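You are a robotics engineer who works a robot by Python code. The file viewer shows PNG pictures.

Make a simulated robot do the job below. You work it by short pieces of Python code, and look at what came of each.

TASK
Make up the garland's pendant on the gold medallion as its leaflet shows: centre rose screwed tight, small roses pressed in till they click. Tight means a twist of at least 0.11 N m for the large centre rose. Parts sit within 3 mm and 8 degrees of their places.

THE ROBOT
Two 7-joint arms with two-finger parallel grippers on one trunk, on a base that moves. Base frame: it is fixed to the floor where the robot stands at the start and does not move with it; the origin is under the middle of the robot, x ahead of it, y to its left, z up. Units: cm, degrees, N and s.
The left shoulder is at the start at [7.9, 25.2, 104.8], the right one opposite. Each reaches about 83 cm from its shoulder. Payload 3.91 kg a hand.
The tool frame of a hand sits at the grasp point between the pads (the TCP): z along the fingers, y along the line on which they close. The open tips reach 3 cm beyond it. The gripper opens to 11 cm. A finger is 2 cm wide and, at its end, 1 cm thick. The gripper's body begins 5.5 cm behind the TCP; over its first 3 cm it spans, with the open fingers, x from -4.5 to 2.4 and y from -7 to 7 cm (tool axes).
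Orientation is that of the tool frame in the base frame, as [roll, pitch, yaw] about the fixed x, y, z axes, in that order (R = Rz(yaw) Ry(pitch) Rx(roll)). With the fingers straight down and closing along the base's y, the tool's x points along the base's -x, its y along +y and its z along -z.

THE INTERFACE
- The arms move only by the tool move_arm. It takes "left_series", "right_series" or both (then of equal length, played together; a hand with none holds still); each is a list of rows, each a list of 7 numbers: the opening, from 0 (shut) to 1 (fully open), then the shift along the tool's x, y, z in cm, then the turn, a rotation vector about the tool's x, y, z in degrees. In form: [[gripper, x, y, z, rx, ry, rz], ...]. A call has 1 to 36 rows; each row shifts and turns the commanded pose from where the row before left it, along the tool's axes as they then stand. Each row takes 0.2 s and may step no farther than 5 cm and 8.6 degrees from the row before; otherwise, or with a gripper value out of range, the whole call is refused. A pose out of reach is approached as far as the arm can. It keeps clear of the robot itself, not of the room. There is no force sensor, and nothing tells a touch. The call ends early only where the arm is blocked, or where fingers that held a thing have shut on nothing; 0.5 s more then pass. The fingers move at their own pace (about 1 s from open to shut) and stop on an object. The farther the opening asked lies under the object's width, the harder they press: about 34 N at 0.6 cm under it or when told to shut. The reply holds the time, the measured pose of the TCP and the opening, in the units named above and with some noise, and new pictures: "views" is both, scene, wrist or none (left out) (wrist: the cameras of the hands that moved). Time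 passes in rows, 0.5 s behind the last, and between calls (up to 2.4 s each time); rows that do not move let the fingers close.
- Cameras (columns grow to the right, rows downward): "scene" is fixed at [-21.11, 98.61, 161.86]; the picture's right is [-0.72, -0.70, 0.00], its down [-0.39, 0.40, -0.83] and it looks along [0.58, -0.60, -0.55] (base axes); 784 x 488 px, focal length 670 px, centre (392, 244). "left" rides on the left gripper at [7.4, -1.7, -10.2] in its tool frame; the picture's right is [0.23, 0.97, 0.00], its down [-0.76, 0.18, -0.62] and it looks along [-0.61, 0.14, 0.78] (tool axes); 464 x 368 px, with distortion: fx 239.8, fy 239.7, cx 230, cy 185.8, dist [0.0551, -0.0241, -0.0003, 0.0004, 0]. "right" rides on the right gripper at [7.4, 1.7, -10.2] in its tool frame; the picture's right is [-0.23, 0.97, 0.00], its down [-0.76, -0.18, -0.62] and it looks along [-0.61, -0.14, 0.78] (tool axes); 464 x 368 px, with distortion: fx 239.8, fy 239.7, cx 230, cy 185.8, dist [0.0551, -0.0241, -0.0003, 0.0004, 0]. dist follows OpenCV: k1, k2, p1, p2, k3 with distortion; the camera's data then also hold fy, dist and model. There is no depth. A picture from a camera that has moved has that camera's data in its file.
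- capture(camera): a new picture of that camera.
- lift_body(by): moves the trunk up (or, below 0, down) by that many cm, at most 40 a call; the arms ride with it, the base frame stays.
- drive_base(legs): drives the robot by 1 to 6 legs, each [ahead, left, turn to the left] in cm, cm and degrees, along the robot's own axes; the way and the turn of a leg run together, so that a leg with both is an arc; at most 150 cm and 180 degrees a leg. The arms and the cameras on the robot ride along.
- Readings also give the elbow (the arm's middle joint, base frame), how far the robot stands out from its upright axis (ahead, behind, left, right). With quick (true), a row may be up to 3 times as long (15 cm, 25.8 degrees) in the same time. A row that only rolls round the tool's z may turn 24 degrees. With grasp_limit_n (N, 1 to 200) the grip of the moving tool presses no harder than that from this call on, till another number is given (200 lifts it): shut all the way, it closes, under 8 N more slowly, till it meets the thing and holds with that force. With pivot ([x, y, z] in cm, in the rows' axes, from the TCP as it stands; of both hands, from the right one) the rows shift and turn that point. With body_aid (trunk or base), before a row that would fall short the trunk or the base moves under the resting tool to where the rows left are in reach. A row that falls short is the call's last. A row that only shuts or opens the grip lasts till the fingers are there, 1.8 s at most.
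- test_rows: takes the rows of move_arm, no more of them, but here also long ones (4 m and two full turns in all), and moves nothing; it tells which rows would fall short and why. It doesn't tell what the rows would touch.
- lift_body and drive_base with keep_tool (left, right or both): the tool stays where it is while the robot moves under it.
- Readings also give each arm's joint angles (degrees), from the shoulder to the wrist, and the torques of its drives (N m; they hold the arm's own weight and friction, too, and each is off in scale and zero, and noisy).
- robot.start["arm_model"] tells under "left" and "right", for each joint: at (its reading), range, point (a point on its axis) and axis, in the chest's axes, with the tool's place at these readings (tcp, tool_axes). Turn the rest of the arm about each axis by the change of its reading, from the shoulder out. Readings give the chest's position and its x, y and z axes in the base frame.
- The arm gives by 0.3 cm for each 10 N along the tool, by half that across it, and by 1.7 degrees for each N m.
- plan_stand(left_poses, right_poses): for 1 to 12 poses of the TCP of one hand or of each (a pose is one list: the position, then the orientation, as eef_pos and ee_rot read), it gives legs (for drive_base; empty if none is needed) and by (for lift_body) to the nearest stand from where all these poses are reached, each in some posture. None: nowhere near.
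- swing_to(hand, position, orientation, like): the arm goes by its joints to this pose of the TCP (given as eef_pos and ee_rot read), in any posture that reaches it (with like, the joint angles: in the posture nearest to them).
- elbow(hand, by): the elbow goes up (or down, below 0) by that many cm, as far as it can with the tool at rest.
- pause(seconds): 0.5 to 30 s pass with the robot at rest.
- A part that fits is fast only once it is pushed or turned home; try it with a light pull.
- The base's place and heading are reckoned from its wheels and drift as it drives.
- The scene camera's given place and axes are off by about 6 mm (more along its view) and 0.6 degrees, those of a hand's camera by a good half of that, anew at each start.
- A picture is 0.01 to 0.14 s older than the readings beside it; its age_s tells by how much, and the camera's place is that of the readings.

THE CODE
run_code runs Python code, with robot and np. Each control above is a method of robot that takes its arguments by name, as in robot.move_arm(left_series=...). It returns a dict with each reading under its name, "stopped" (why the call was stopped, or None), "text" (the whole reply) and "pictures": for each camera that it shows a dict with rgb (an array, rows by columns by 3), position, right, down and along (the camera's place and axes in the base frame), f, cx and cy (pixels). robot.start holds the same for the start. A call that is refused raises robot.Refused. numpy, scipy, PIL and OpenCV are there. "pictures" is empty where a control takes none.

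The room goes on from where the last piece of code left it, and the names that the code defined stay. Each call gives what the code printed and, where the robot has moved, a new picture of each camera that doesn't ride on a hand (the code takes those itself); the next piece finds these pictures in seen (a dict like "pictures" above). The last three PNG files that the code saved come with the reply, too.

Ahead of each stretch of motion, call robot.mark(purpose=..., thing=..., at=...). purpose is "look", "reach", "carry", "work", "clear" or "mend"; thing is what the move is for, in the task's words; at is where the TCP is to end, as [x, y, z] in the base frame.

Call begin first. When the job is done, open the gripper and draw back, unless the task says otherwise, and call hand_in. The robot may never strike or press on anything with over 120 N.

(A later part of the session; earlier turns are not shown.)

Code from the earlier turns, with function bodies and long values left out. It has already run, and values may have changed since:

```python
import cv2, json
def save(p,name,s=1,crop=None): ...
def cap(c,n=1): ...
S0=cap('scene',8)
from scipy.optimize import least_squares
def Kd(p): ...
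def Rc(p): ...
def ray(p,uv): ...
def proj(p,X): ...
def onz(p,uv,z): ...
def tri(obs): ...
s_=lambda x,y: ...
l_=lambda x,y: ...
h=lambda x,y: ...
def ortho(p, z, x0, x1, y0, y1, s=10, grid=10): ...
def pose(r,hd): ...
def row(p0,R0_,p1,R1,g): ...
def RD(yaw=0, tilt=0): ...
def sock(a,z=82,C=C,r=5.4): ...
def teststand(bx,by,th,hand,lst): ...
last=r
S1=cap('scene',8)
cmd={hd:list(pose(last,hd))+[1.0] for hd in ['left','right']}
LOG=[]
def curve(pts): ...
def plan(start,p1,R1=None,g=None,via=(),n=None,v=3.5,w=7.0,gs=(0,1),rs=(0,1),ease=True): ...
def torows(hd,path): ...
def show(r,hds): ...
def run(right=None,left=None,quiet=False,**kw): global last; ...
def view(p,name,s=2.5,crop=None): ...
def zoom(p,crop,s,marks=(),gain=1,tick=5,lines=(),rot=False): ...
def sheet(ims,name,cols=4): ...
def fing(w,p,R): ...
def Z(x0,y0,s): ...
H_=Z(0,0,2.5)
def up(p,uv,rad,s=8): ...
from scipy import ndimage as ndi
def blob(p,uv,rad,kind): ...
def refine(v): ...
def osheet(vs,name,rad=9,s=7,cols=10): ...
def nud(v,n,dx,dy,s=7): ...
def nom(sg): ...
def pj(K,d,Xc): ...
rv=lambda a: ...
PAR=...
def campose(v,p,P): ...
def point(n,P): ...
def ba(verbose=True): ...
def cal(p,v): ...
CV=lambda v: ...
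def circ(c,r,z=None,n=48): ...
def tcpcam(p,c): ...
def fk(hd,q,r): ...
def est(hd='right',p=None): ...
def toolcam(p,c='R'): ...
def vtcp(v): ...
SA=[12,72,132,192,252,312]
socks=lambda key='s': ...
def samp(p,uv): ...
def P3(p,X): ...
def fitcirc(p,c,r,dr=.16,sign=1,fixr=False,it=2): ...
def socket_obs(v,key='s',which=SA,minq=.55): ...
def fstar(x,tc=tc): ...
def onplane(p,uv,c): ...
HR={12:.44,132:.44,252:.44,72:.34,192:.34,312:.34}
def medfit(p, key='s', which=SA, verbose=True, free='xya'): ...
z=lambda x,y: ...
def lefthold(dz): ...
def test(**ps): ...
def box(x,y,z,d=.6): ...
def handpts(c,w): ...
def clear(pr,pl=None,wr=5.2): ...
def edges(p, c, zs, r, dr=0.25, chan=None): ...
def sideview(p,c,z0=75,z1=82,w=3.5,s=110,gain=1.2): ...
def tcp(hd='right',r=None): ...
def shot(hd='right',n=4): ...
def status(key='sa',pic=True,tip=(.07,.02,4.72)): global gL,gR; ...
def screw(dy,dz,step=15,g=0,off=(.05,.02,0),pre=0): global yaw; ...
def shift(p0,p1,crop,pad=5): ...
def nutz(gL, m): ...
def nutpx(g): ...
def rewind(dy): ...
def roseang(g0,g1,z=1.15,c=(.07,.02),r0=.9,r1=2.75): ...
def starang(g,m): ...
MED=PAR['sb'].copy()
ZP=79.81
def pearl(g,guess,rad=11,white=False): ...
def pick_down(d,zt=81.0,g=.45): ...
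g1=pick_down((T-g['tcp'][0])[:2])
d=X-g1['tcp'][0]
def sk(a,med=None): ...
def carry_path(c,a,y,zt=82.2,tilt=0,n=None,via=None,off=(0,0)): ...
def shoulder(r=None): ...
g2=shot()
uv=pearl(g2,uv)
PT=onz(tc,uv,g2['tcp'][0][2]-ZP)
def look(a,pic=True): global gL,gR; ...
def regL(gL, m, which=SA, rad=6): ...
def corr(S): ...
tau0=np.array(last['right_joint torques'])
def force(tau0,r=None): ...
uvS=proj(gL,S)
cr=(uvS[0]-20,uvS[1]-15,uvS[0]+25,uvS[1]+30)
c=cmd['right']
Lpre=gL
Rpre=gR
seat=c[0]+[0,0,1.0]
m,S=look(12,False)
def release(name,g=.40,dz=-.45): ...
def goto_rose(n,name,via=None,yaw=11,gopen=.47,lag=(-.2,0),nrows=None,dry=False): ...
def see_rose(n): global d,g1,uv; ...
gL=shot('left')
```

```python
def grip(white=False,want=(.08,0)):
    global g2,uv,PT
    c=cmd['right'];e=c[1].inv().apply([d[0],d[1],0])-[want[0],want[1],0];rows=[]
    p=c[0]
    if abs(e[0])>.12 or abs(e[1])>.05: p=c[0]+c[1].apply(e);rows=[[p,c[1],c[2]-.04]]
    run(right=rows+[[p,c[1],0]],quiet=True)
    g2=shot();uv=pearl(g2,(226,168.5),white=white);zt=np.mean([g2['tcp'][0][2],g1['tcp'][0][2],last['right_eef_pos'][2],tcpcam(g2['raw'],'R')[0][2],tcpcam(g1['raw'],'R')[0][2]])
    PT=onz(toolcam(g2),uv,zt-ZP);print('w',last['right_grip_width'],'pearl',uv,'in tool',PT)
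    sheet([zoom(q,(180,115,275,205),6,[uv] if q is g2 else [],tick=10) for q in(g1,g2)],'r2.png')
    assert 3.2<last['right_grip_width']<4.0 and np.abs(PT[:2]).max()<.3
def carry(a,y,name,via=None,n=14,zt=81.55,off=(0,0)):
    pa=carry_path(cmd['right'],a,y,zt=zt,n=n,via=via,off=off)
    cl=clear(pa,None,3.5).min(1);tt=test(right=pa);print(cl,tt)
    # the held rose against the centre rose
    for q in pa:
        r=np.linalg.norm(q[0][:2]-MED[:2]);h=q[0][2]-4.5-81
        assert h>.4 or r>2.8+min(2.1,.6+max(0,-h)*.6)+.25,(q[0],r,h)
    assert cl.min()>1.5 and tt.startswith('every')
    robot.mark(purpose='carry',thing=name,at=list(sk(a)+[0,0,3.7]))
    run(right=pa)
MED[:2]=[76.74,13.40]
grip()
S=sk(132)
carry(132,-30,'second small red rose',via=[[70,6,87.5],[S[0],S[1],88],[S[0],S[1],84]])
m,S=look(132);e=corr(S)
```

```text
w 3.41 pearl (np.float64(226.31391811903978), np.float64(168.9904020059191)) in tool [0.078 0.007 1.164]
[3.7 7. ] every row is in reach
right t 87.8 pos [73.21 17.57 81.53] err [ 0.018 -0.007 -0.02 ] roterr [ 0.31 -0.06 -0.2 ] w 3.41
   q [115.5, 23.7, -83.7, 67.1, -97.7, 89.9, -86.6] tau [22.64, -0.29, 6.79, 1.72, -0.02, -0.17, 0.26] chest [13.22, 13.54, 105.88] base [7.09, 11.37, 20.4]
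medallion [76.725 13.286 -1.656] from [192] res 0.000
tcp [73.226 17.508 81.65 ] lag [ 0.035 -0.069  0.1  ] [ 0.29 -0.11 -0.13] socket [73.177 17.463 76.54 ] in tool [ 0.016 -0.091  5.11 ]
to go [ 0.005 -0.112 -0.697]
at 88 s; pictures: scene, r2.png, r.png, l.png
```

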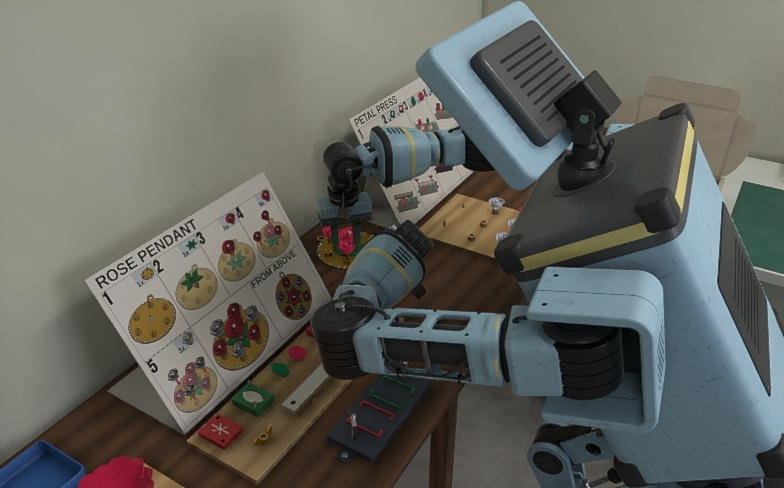

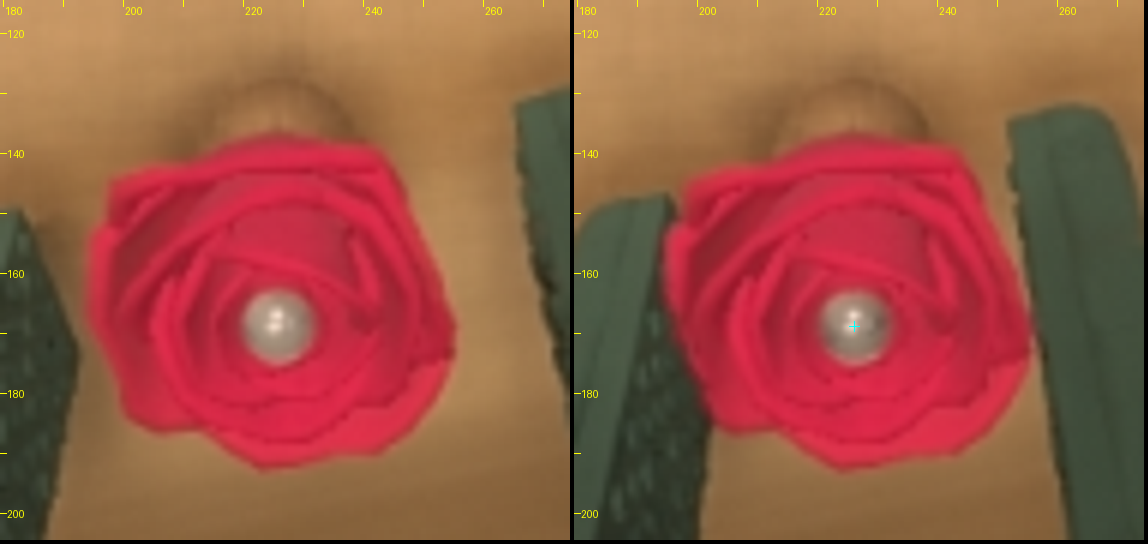

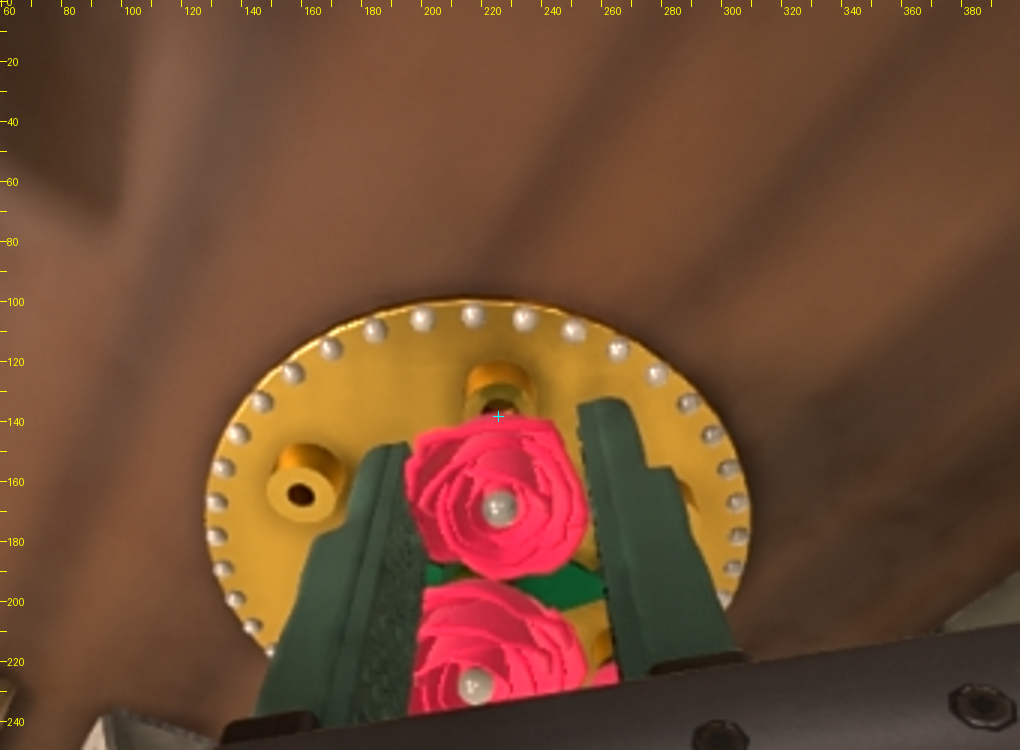

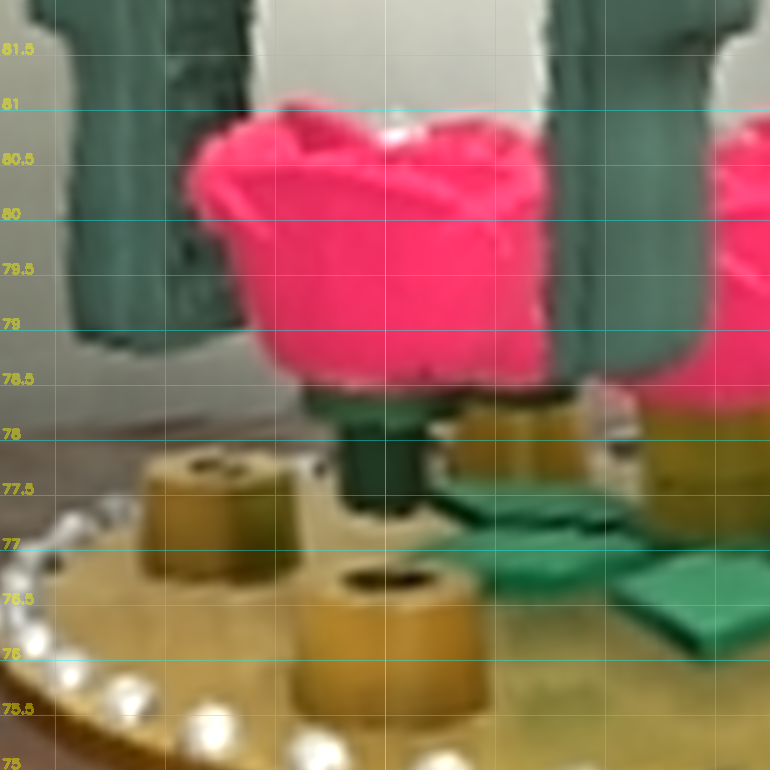

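```python
def beads(p):
    im=cv2.resize(p['rgb'][:260].astype(np.float32),None,fx=4,fy=4,interpolation=cv2.INTER_CUBIC)
    f=im[...,2]/(im[...,0]+3);m=(f>.52)&(im[...,0]>=im[...,1]*.98)&(im[...,1]>.72*im[...,0]);lab,k=ndi.label(m);out=[]
    for i,sl in enumerate(ndi.find_objects(lab)):
        q=ndi.binary_fill_holes(lab[sl]==i+1);A=q.sum()/16;hh,ww=q.shape
        if 10<A<200 and .55<hh/ww<1.8 and q.mean()>.66 and sl[0].start>0 and sl[1].start>0:
            y,x=ndi.center_of_mass(q);out.append(((x+sl[1].start+.5)/4-.5,(y+sl[0].start+.5)/4-.5))
    return np.array(out)
for v,key in [('R4','s'),('R5','sa')]:
    p=CV(v);b=beads(p);c=PAR[key]
    X=np.array([onz(p,q,75.6) for q in b]);r=np.linalg.norm(X[:,:2]-c[:2],axis=1);ok=abs(r-7.4)<.3;b=b[ok];X=X[ok]
    an=np.degrees(np.arctan2(X[:,1]-c[1],X[:,0]-c[0]))-12-c[4];print(np.sort(an).round(1))
    ph=np.degrees(np.angle(np.exp(1j*np.radians(an*36)).mean()))/36;k=np.round((an-ph)/10)*10
    s=least_squares(lambda x:(P3(p,np.stack([c[0]+x[0]*np.cos(np.radians(k+x[2]+12+c[4])),c[1]+x[0]*np.sin(np.radians(k+x[2]+12+c[4])),k*0+c[2]+x[1]],1))-b).ravel(),[7.4,-.9,ph],loss='soft_l1',f_scale=.2);print(s.x,np.std(s.fun))
BE=s.x
```

```text
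[-171.1 -162.1 -153.2 -144.3 -135.3 -126.3 -117.2 -108.3  -72.5  -63.2  -54.1  -45.2  -27.   -18.    -8.9   36.3   45.4   54.5   63.5   72.5   81.5   90.4
   99.4  108.4  117.3  126.3  153.   162.1]
[ 7.479 -0.915  4.742] 3.474422293621674
[-180.1 -171.1 -162.2 -153.2 -144.3 -135.3 -126.3 -117.3 -108.3  -72.2  -63.2  -54.   -45.1  -36.   -18.1   -8.8    0.4   36.3   45.3   54.4   63.3   72.4
   81.4   90.4   99.4  108.3  117.2  126.2  153. ]
[ 7.482 -0.909  4.648] 3.542939934308306
at 88 s; pictures: none, as the robot has not moved
```

```python
for v,key in [('R4','s'),('R5','sa')]:
    p=CV(v);b=beads(p);c=PAR[key]
    X=np.array([onz(p,q,75.6) for q in b]);r=np.linalg.norm(X[:,:2]-c[:2],axis=1);ok=abs(r-7.4)<.3;b=b[ok];X=X[ok]
    an=np.degrees(np.arctan2(X[:,1]-c[1],X[:,0]-c[0]))-12-c[4];k=np.round(an/9)*9
    s=least_squares(lambda x:(P3(p,np.stack([c[0]+x[0]*np.cos(np.radians(k+x[2]+12+c[4])),c[1]+x[0]*np.sin(np.radians(k+x[2]+12+c[4])),k*0+c[2]+x[1]],1))-b).ravel(),[7.4,-.9,0],loss='soft_l1',f_scale=.2);print(s.x,np.std(s.fun))
BE=s.x
def medfit2(p,empty=SA):
    c=MED;b=beads(p);X=np.array([onz(p,q,76.54+BE[1]) for q in b]);r=np.linalg.norm(X[:,:2]-c[:2],axis=1);ok=abs(r-BE[0])<.4;b=b[ok];X=X[ok]
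    k=np.round((np.degrees(np.arctan2(X[:,1]-c[1],X[:,0]-c[0]))-12-c[4])/9)*9+12;rad=k*0+BE[0];dz=k*0+BE[1];w=k*0+1;used=[]
    for a in empty:
        c0=sk(a);uv=proj(p,c0)
        if not(8<uv[0]<456 and 8<uv[1]<250): continue
        cc,r,q=fitcirc(p,c0,HR[a],dr=.22,it=3)
        if q>.7 and abs(r-HR[a])<.03: b=np.r_[b,[proj(p,cc)]];k=np.r_[k,a];rad=np.r_[rad,5.481];dz=np.r_[dz,0];w=np.r_[w,2.5];used.append(a)
    f=lambda x:np.r_[((P3(p,np.stack([x[0]+rad*np.cos(np.radians(k+x[3])),x[1]+rad*np.sin(np.radians(k+x[3])),x[2]+dz],1))-b)*w[:,None]).ravel(),(x[2]-76.54)*2]
    s=least_squares(f,[c[0],c[1],76.54,c[4]],loss='soft_l1',f_scale=.25);print('medallion',s.x,'beads',ok.sum(),'sockets',used,'res %.2f'%np.median(abs(s.fun)))
    return np.array([s.x[0],s.x[1],s.x[2],5.481,s.x[3]])
EMPTY=[72,132,192,252,312]
def look(a,pic=True,new=True):
    global gR,gL
    if new: gR=shot('right');gL=shot('left')
    t,Rt=gR['tcp'];med=medfit2(gR,EMPTY);S=sk(a,med)
    print('tcp',t,'lag',t-cmd['right'][0],'socket',S,'in tool',Rt.inv().apply(S-t))
    if pic:
        zoom(gR,(60,0,400,250),3,[proj(gR,S)],tick=10,gain=1.3).save('r.png');sideview(gL,S,75,82,3.5,110).save('l.png')
    return med,S
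med,S=look(132,False,False);e=corr(S)
print(edges(gL,S,[77.6,77.8],.4,.15),edges(gL,S,[75.9,76.2],.9,.15)[0])
```

```text
[ 7.467 -1.006  0.076] 0.27162139542261976
[ 7.474 -1.     0.021] 0.25361492034106287
medallion [76.693 13.332 76.646 -1.722] beads 21 sockets [192] res 0.12
tcp [73.226 17.508 81.65 ] lag [ 0.035 -0.069  0.1  ] socket [73.15  17.514 76.646] in tool [ 0.065 -0.06   5.004]
to go [-0.022 -0.061 -0.591]
(array([[77.6  , -0.043,  0.422],
       [77.8  , -0.018,  0.398]]), array([0.173, 0.985, 0.   ])) [[75.9   -0.077  0.903]
 [76.2   -0.092  0.887]]
at 88 s; pictures: none, as the robot has not moved
```

```python
def enter(a,e,name,depth=.4):
    global tau0,med,S
    c=cmd['right'];p=c[0]+[e[0],e[1],0];tau0=np.array(last['right_joint torques']);D=-e[2]+depth
    robot.mark(purpose='work',thing=name+': press it in',at=[S[0],S[1],80.1])
    run(right=[[p+[0,0,-D*f],c[1],0] for f in(.15,.45,.75,1)])
    med,S=look(a);e=corr(S);print('pearl',pearl(gR,uv,white='silver' in name),'force',force(tau0));return e
e=enter(132,e,'second small red rose')
```

```text
right t 89.1 pos [73.22 17.51 80.61] err [ 0.05  -0.006  0.051] roterr [ 0.31 -0.06 -0.1 ] w 3.41
   q [114.7, 23.8, -84.0, 67.1, -98.1, 89.1, -86.7] tau [22.29, -0.71, 6.09, 0.85, 0.0, 0.0, 0.21] chest [13.22, 13.55, 105.88] base [7.09, 11.37, 20.4]
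medallion [76.666 13.307 76.65  -1.739] beads 22 sockets [192] res 0.13
tcp [73.177 17.395 80.713] lag [ 0.008 -0.121  0.154] socket [73.124 17.489 76.65 ] in tool [0.092 0.038 4.064]
to go [0.002 0.033 0.35 ]
pearl (np.float64(226.05852039176708), np.float64(169.19805216825677)) force [-0.1 -0.6 -1.3]
at 89 s; pictures: scene, r.png, l.png
```

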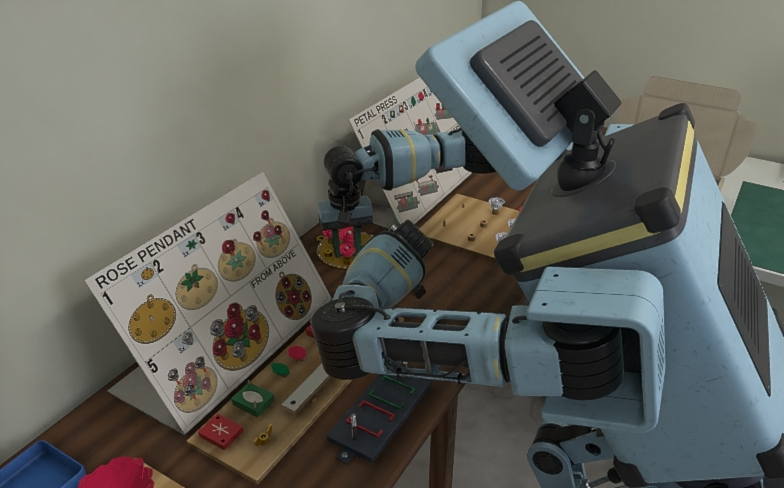

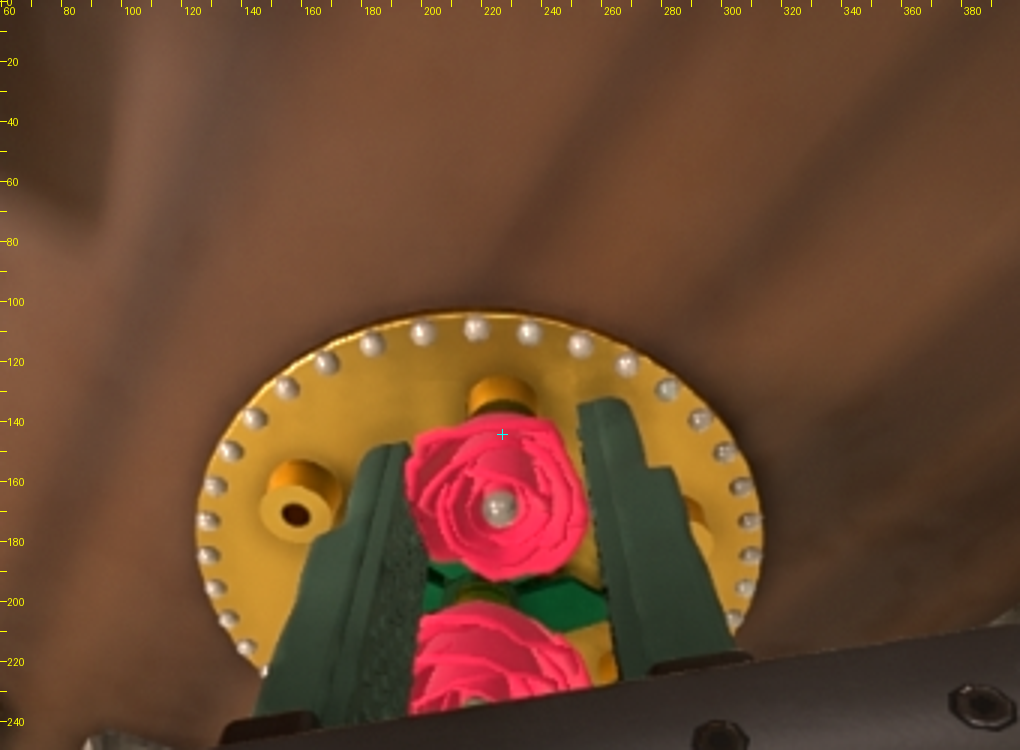

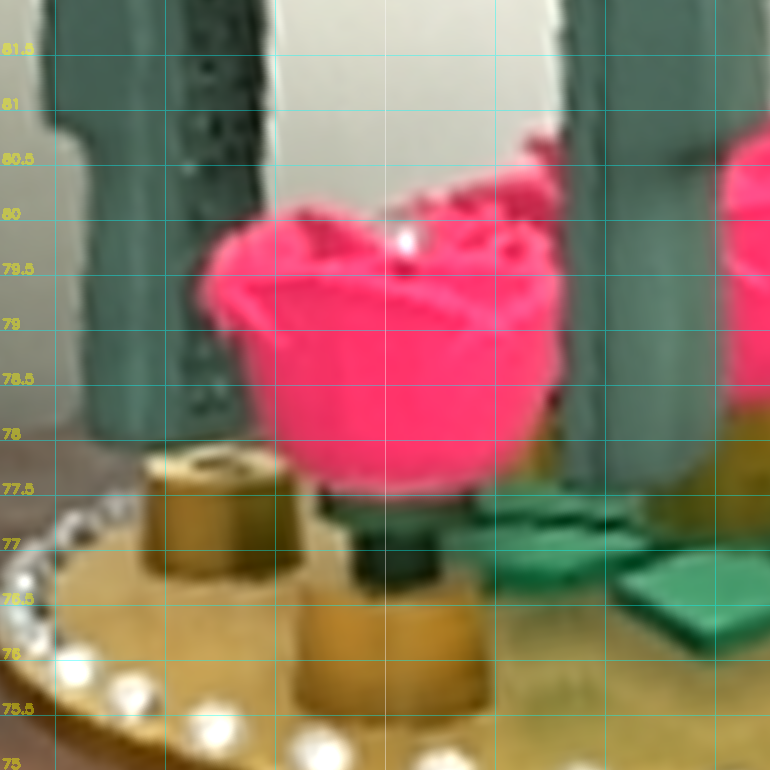

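```python
def press_pull(a,e,name,over=.95,pull=.5):
    global med,S,MED
    c=cmd['right'];D=.88-e[2];seat=c[0]-[0,0,D]
    run(right=[[c[0]+[0,0,-(D+over)*f],c[1],0] for f in(.3,.6,.85,1)],quiet=True)
    med,S=look(a,False);corr(S);print('PRESS pearl',pearl(gR,uv,white='silver' in name),'force',force(tau0));Lp,Rp=gL,gR;MED[[0,1,4]]=med[[0,1,4]]
    robot.mark(purpose='work',thing=name+': light pull to check the click',at=list(seat+[0,0,pull]))
    run(right=[[seat+[0,0,dz],c[1],0] for dz in(-.35,.15,pull)],quiet=True)
    m2,S2=look(a,False);corr(S2);print('PULL force',force(tau0))
    sheet([zoom(q,(130,125,290,210),7,rot=True,gain=1.2,tick=10) for q in(Lp,gL)],'l.png',1)
    sheet([zoom(q,(100,40,350,230),2.7,tick=10,gain=1.2) for q in (Rp,gR)],'r.png')
    u0=proj(Lp,S+[0,0,-.5]).round().astype(int);u1=proj(Lp,S+[0,0,1.2]).round().astype(int)
    print('socket moved',shift(Lp,gL,(u0[0]-9,u0[1]-5,u0[0]+9,u0[1]+3)),'rose moved',shift(Lp,gL,(u1[0]-14,u1[1]-5,u1[0]+14,u1[1]+8)),'table',shift(Lp,gL,(135,160,165,178)))
press_pull(132,e,'second small red rose')
```

```text
medallion [76.751 13.495 76.658 -1.653] beads 20 sockets [192] res 0.15
tcp [73.287 17.611 80.116] lag [0.117 0.095 1.037] socket [73.202 17.673 76.658] in tool [0.114 0.001 3.458]
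to go [-0.038  0.013  0.956]
PRESS pearl (np.float64(226.03225962230775), np.float64(169.20347390134393)) force [  1.    4.2 -19.4]
medallion [76.72  13.441 76.973 -1.725] beads 20 sockets [] res 0.28
tcp [73.314 17.512 80.531] lag [ 0.144 -0.004  0.001] socket [73.177 17.623 76.973] in tool [0.16  0.004 3.558]
to go [-0.073  0.032  0.856]
PULL force [ 0.1 -0.8  2.4]
socket moved (array([-0.6,  4.5]), 0.8261443972587585) rose moved (array([-1.,  5.]), 0.9733664989471436) table (array([-0.7,  0.2]), 0.948763370513916)
at 91 s; pictures: scene, l.png, r.png
```

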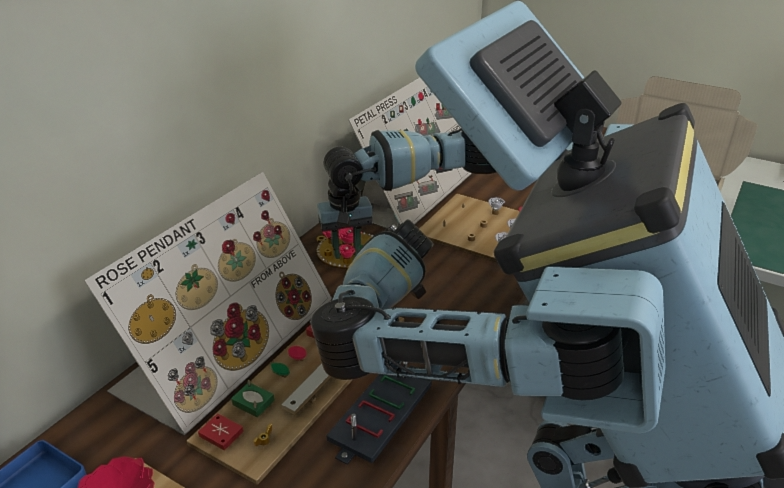

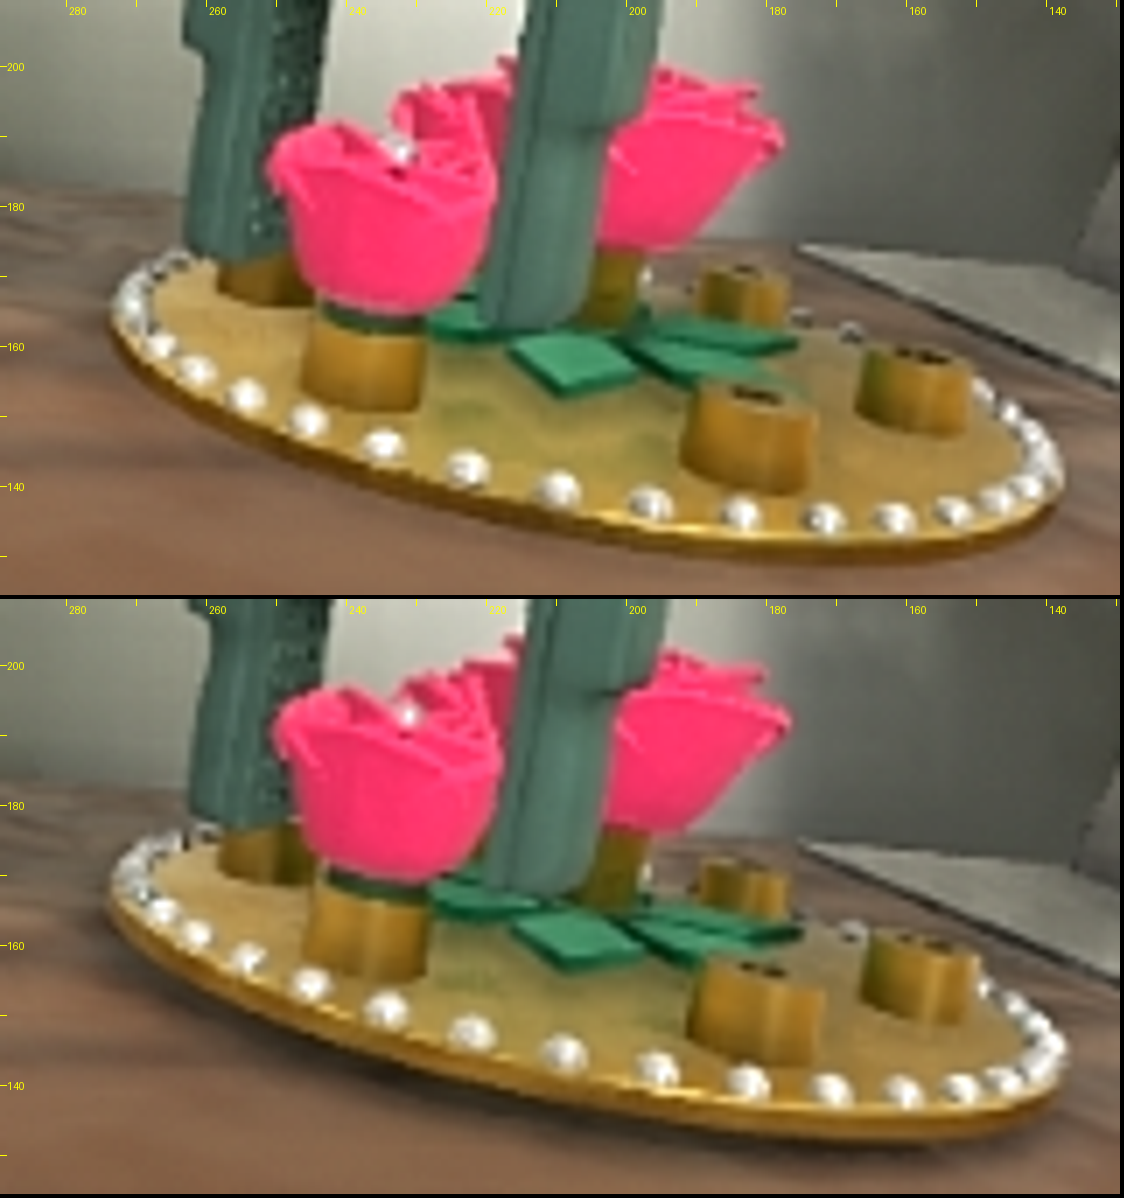

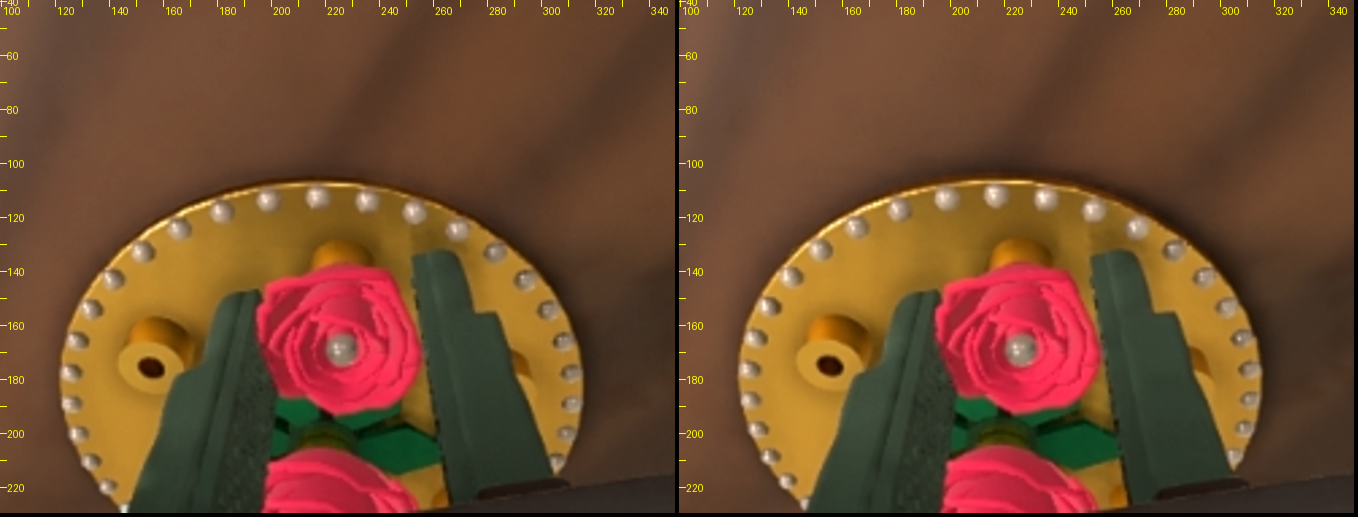

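```python
for uv_ in [(650,77),(738,90),(630,100),(752,150),(620,142),(612,175)]:
    print(uv_,[onz(CV('S0'),uv_,zz)[:2].round(0) for zz in(75,85,95,105)])
print([ (r['t'],r['right_elbow']) for r,_ in LOG if r['right_elbow'][1]<-33])
for q in [(228,426),(192,468),(0,208),(0,303),(52,497)]: print(q,[onz(CV('R0'),H_(*q),zz)[:2].round(0) for zz in(75,80,85,90)])
save(np.clip(S1['rgb']*1.3,0,255).astype(np.uint8),'s.png',3,(540,40,784,300))
save(np.clip(S0['rgb']*1.3,0,255).astype(np.uint8),'s0.png',3,(540,40,784,300))
```

```text
(650, 77) [array([  80., -144.]), array([  68., -116.]), array([ 57., -88.]), array([ 45., -60.])]
(738, 90) [array([  51., -152.]), array([  42., -124.]), array([ 34., -95.]), array([ 26., -66.])]
(630, 100) [array([  74., -117.]), array([ 63., -93.]), array([ 52., -68.]), array([ 41., -43.])]
(752, 150) [array([  29., -105.]), array([ 23., -82.]), array([ 17., -58.]), array([ 12., -35.])]
(620, 142) [array([ 60., -84.]), array([ 51., -63.]), array([ 41., -42.]), array([ 32., -21.])]
(612, 175) [array([ 51., -62.]), array([ 43., -44.]), array([ 34., -25.]), array([26., -7.])]
[(4.8, [47.47, -33.01, 104.04]), (18.4, [43.44, -36.19, 103.76]), (19.8, [43.62, -36.15, 103.64]), (20.7, [43.59, -36.08, 103.23]), (68.7, [43.55, -36.21, 103.64]), (69.9, [43.69, -36.16, 102.5]), (70.8, [44.13, -35.6, 102.94]), (83.2, [39.97, -38.42, 103.86]), (84.2, [39.97, -38.42, 103.86])]
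(228, 426) [array([ 46., -47.]), array([ 43., -43.]), array([ 41., -39.]), array([ 38., -34.])]
(192, 468) [array([ 49., -52.]), array([ 46., -47.]), array([ 43., -43.]), array([ 40., -38.])]
(0, 208) [array([ 28., -51.]), array([ 28., -46.]), array([ 27., -41.]), array([ 27., -37.])]
(0, 303) [array([ 33., -56.]), array([ 32., -50.]), array([ 31., -45.]), array([ 30., -40.])]
(52, 497) [array([ 49., -66.]), array([ 46., -59.]), array([ 43., -53.]), array([ 40., -46.])]
at 91 s; pictures: s.png, s0.png
```

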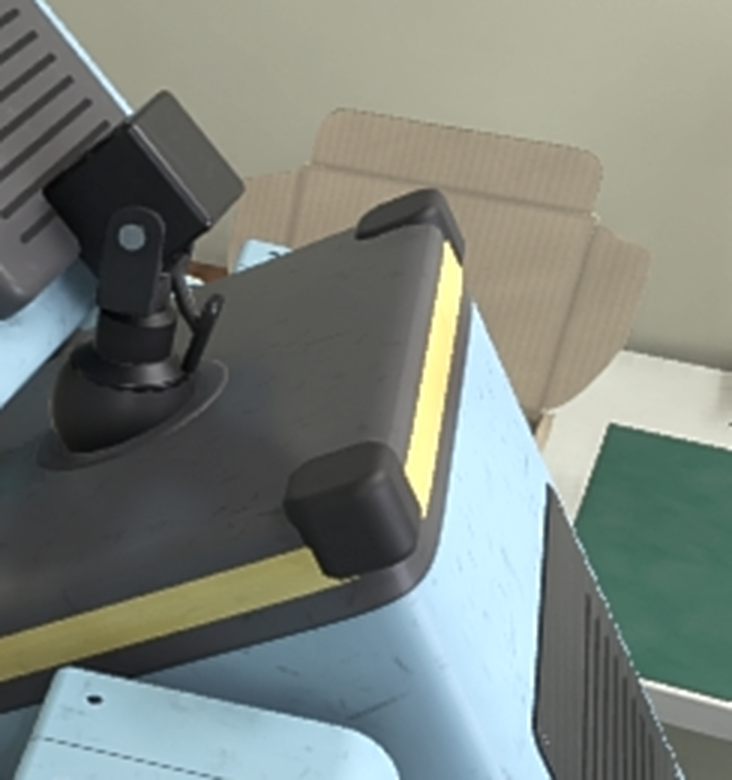

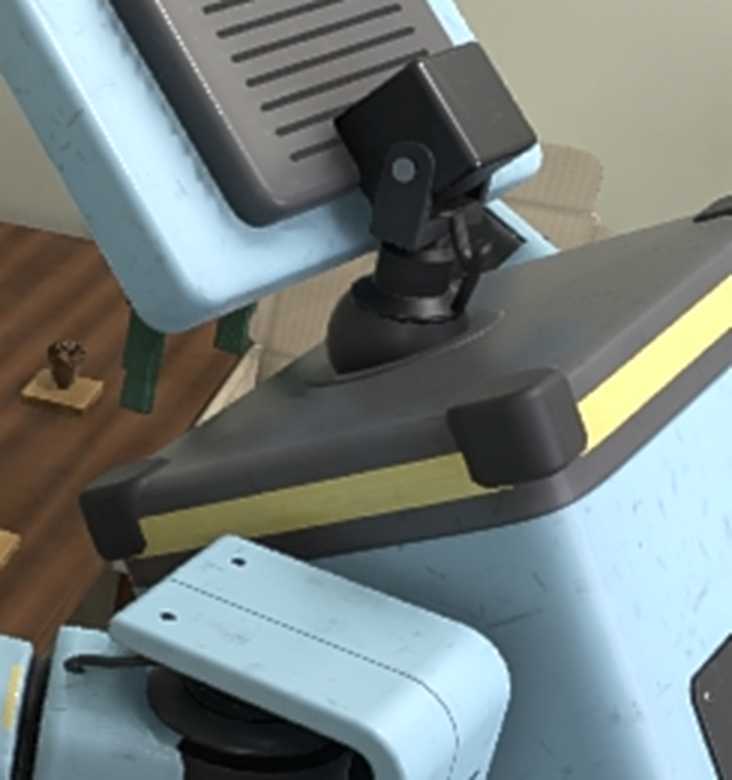

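```python
EMPTY=[72,192,252,312];MED[:2]=[76.70,13.38]
release('second small red rose',dz=-.5);print(last['right_grip_width'])
goto_rose('r3','third small red rose',via=[[70,6,87.5]],lag=(-.28,.02))
see_rose('r3')
```

```text
4.4
21 [3.1 7.4] every row is in reach
right t 96.2 pos [ 53.46 -23.73  80.76] err [-0.267  0.153 -0.19 ] roterr [ 0.04 -0.2  -0.2 ] w 4.99
   q [110.3, 105.3, -89.6, 128.0, -94.9, 78.4, -147.3] tau [3.62, 2.22, 6.66, 0.46, -0.07, -0.13, 0.26] chest [13.25, 13.61, 105.91] base [7.09, 11.37, 20.4]
(np.float64(226.2201550935206), np.float64(169.47831806187287)) [ 53.332 -23.868  79.81 ] [-0.149 -0.008 -1.006]
at 96 s; pictures: scene, r.png
```

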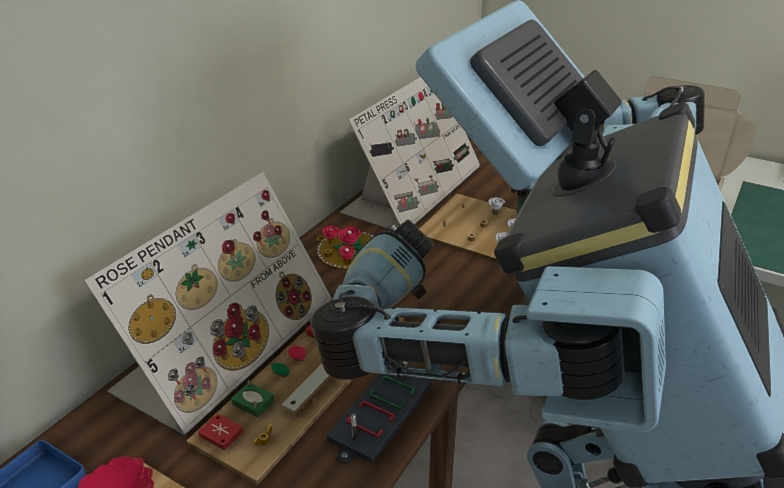

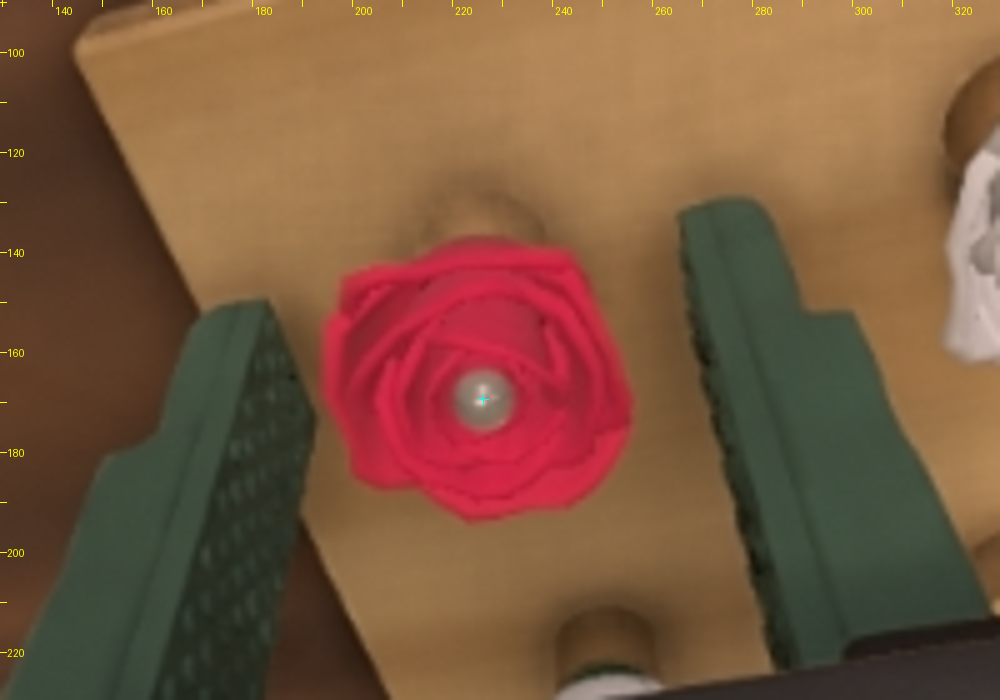

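```python
grip()
S=sk(252)
carry(252,-74,'third small red rose',via=[[66,4,88],[S[0],S[1],88],[S[0],S[1],84]],n=18)
med,S=look(252);e=corr(S)
print(edges(gL,S,[77.6,77.8],.4,.25),edges(gL,S,[75.9,76.2],.9,.25)[0])
```

```text
w 3.42 pearl (np.float64(226.03723799306817), np.float64(169.5872256147879)) in tool [0.124 0.002 1.04 ]
[8.4 3.5] every row is in reach
right t 101.8 pos [74.75  8.13 81.62] err [-0.107 -0.088  0.07 ] roterr [ 0.17  0.15 -0.3 ] w 3.42
   q [115.5, 37.1, -84.3, 75.3, -96.0, 89.4, -47.6] tau [21.26, 0.14, 7.38, 0.75, -0.09, -0.23, 0.23] chest [13.36, 13.68, 105.77] base [7.09, 11.37, 20.4]
medallion [76.85  13.42  76.546 -1.594] beads 9 sockets [192, 312] res 0.09
tcp [74.871  8.279 81.633] lag [0.014 0.061 0.083] socket [75.012  8.256 76.546] in tool [-0.073  0.134  5.087]
to go [ 0.178 -0.152 -0.798]
(array([[77.6  , -0.037,  0.396],
       [77.8  , -0.042,  0.408]]), array([0.476, 0.879, 0.   ])) [[75.9   -0.096  0.863]
 [76.2   -0.121  0.879]]
at 102 s; pictures: scene, r2.png, r.png, l.png
```

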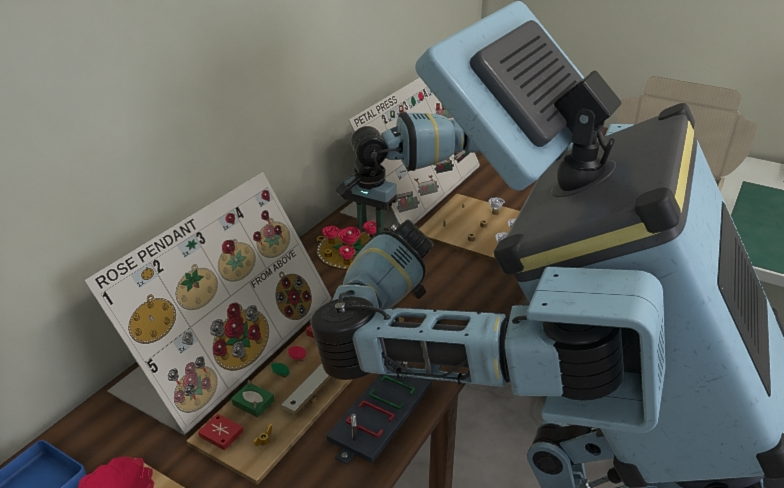

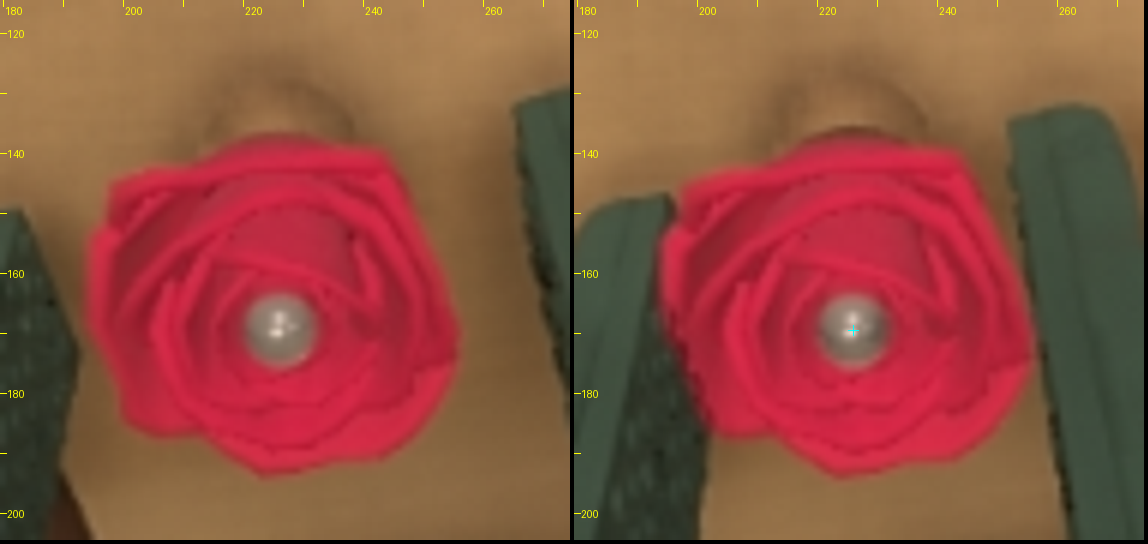

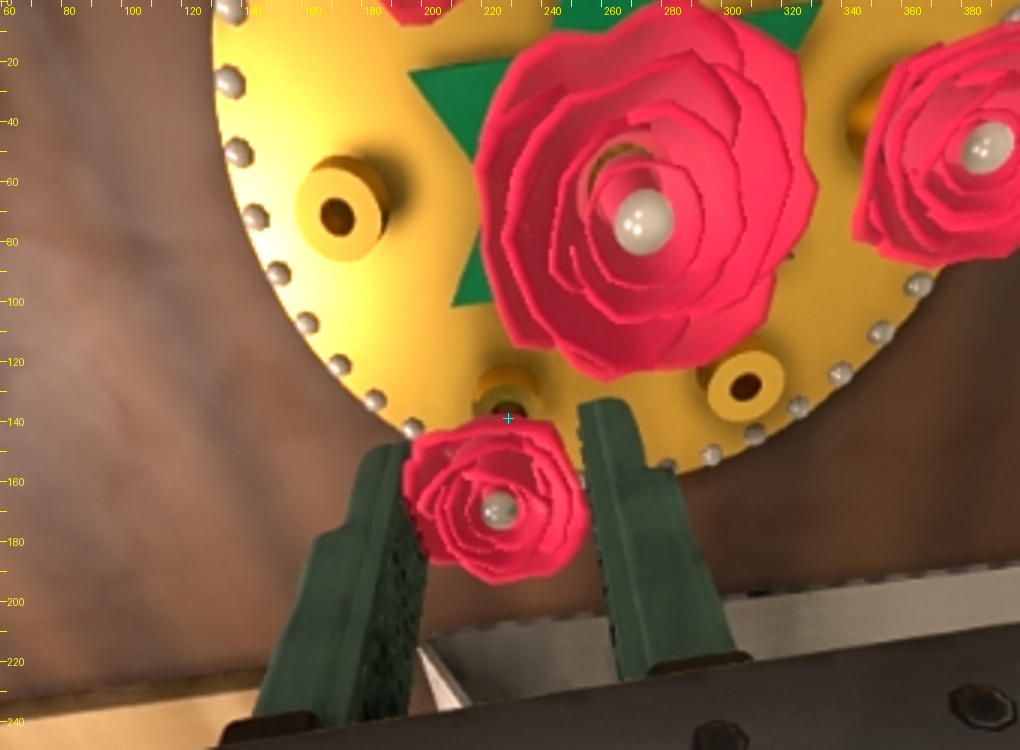

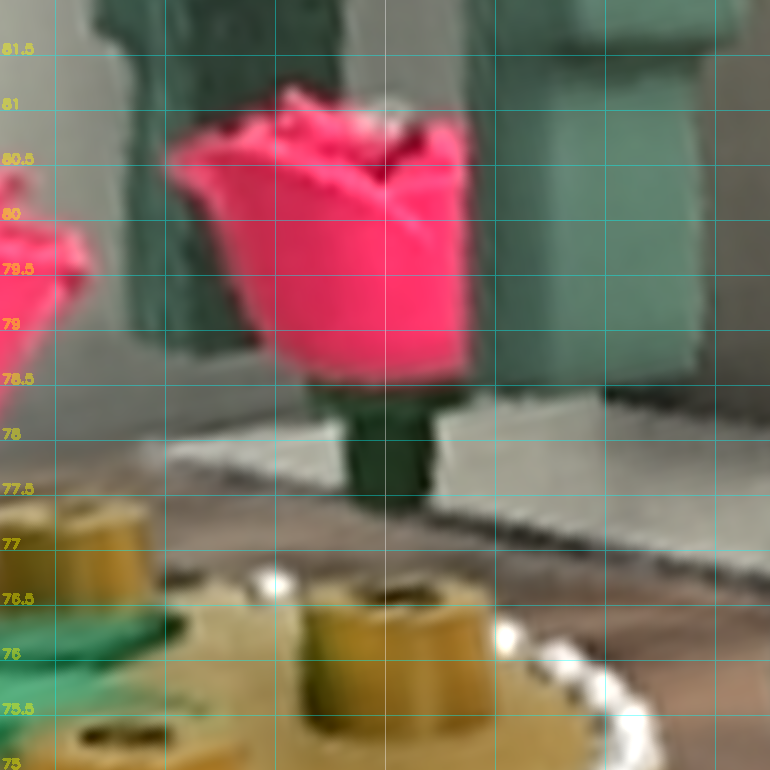

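```python
MED[[0,1,4]]=med[[0,1,4]]
e=enter(252,e,'third small red rose')
if e[2]>.25 and np.abs(e[:2]).max()<.09: press_pull(252,e,'third small red rose')
```

```text
right t 102.9 pos [75.03  8.15 80.42] err [-0.005  0.083  0.068] roterr [ 0.19  0.05 -0.3 ] w 3.42
   q [114.5, 36.8, -84.6, 74.2, -96.6, 88.3, -48.3] tau [18.96, 0.83, 6.03, 1.31, -0.12, -0.43, 0.22] chest [13.31, 13.66, 105.77] base [7.08, 11.36, 20.4]
medallion [76.865 13.379 76.453 -1.656] beads 7 sockets [192, 312] res 0.10
tcp [75.114  8.11  80.487] lag [0.079 0.043 0.135] socket [75.021  8.218 76.453] in tool [ 0.123 -0.058  4.034]
to go [-0.058 -0.017  0.255]
pearl (np.float64(225.8696975496889), np.float64(169.81335278674717)) force [ 0.3  0.5 -4.3]
medallion [76.721 13.468 76.575 -1.51 ] beads 7 sockets [192, 312] res 0.12
tcp [74.919  8.148 79.909] lag [-0.116  0.081  1.132] socket [74.89   8.302 76.575] in tool [0.15  0.005 3.334]
to go [-0.006  0.024  0.956]
PRESS pearl (np.float64(225.78680232099663), np.float64(169.83796436308307)) force [  2.4   2.6 -18.1]
medallion [76.782 13.363 76.611 -1.692] beads 8 sockets [192, 312] res 0.23
tcp [74.97   8.079 79.96 ] lag [-0.065  0.012 -0.267] socket [74.935  8.202 76.611] in tool [0.14  0.006 3.349]
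to go [0.    0.02  0.941]
PULL force [-0.6 -0.2  3.6]
socket moved (array([-0.8,  2. ]), 0.8801478147506714) rose moved (array([-0.9,  2. ]), 0.9917169809341431) table (array([-0.9,  2.1]), 0.9955571889877319)
at 105 s; pictures: scene, l.png, r.png
```

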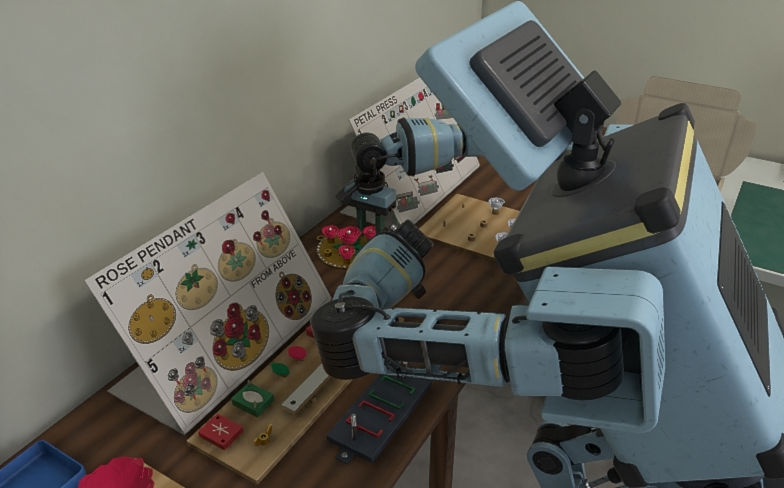

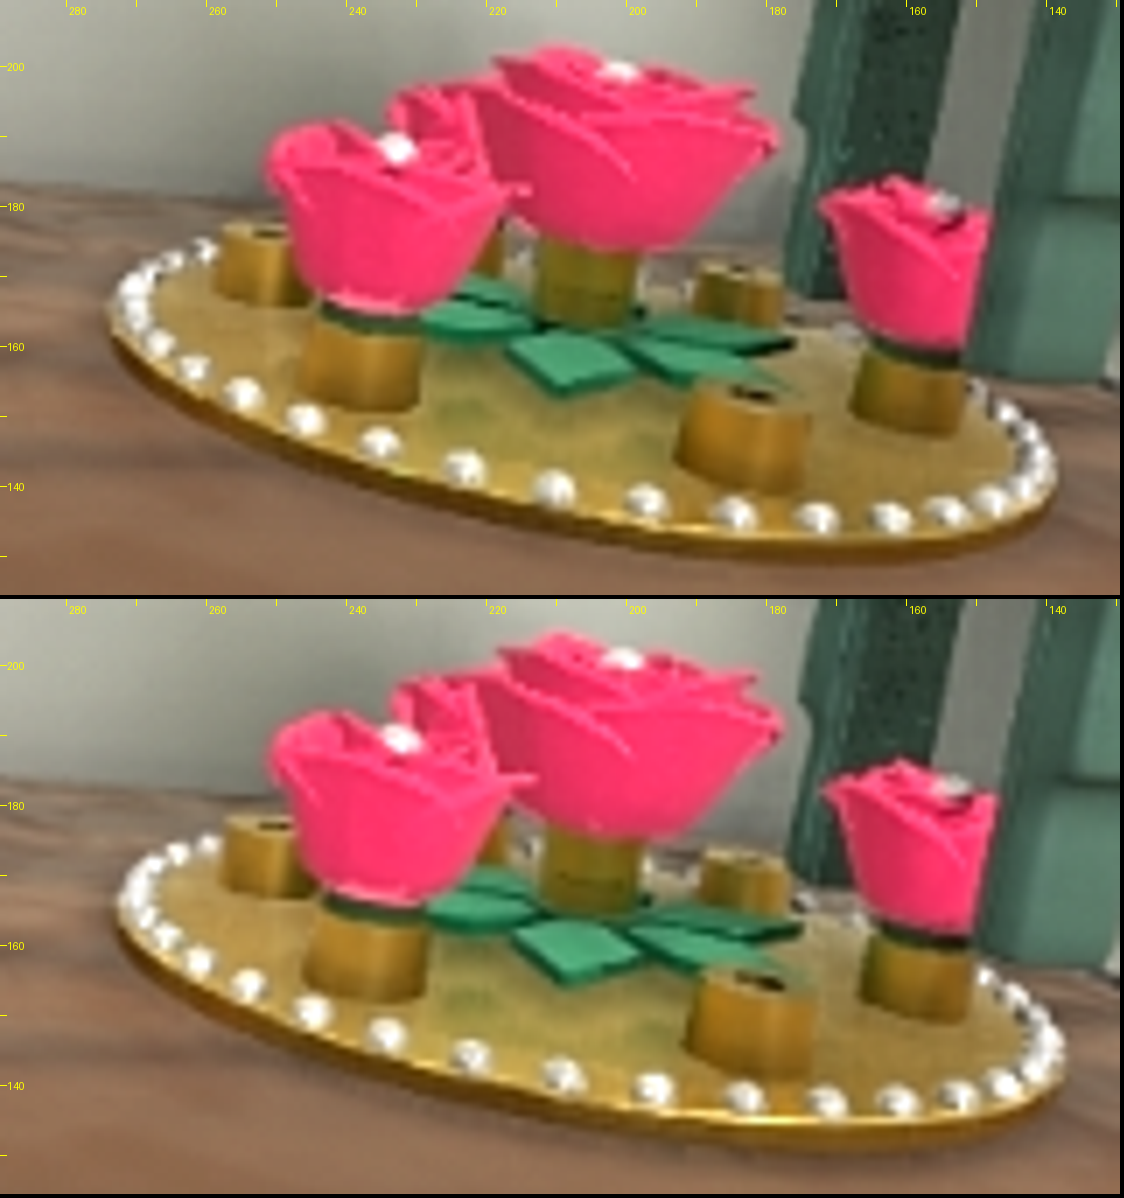

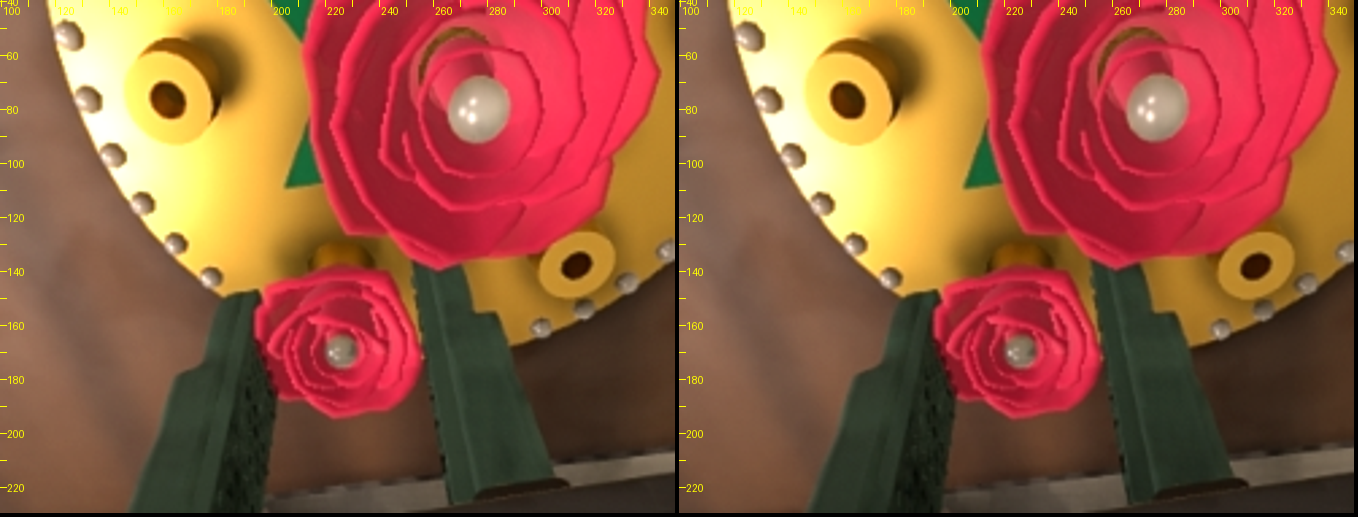

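```python
EMPTY=[72,192,312];MED[:2]=[76.78,13.39]
release('third small red rose',g=.39,dz=-.4);print(last['right_grip_width'])
goto_rose('w3','first small silver rose',via=[[65,3,87.5]],lag=(-.2,.03))
see_rose('w3')
zoom(g1,(185,125,270,205),10,[uv],tick=10).save('r2.png')
```

```text
4.3
21 [8.3 3.3] every row is in reach
right t 110.0 pos [ 61.3  -22.07  80.84] err [-0.092  0.02  -0.11 ] roterr [ 0.23 -0.16 -0.1 ] w 4.99
   q [106.8, 92.2, -82.7, 113.3, -92.9, 81.1, -149.3] tau [8.36, 3.76, 7.62, 0.95, -0.18, -0.15, 0.25] chest [13.15, 13.65, 105.71] base [7.09, 11.37, 20.4]
(227.7827606201172, 166.28155517578125) [ 60.974 -22.052  79.81 ] [-0.376  0.097 -0.989]
at 110 s; pictures: scene, r.png, r2.png
```

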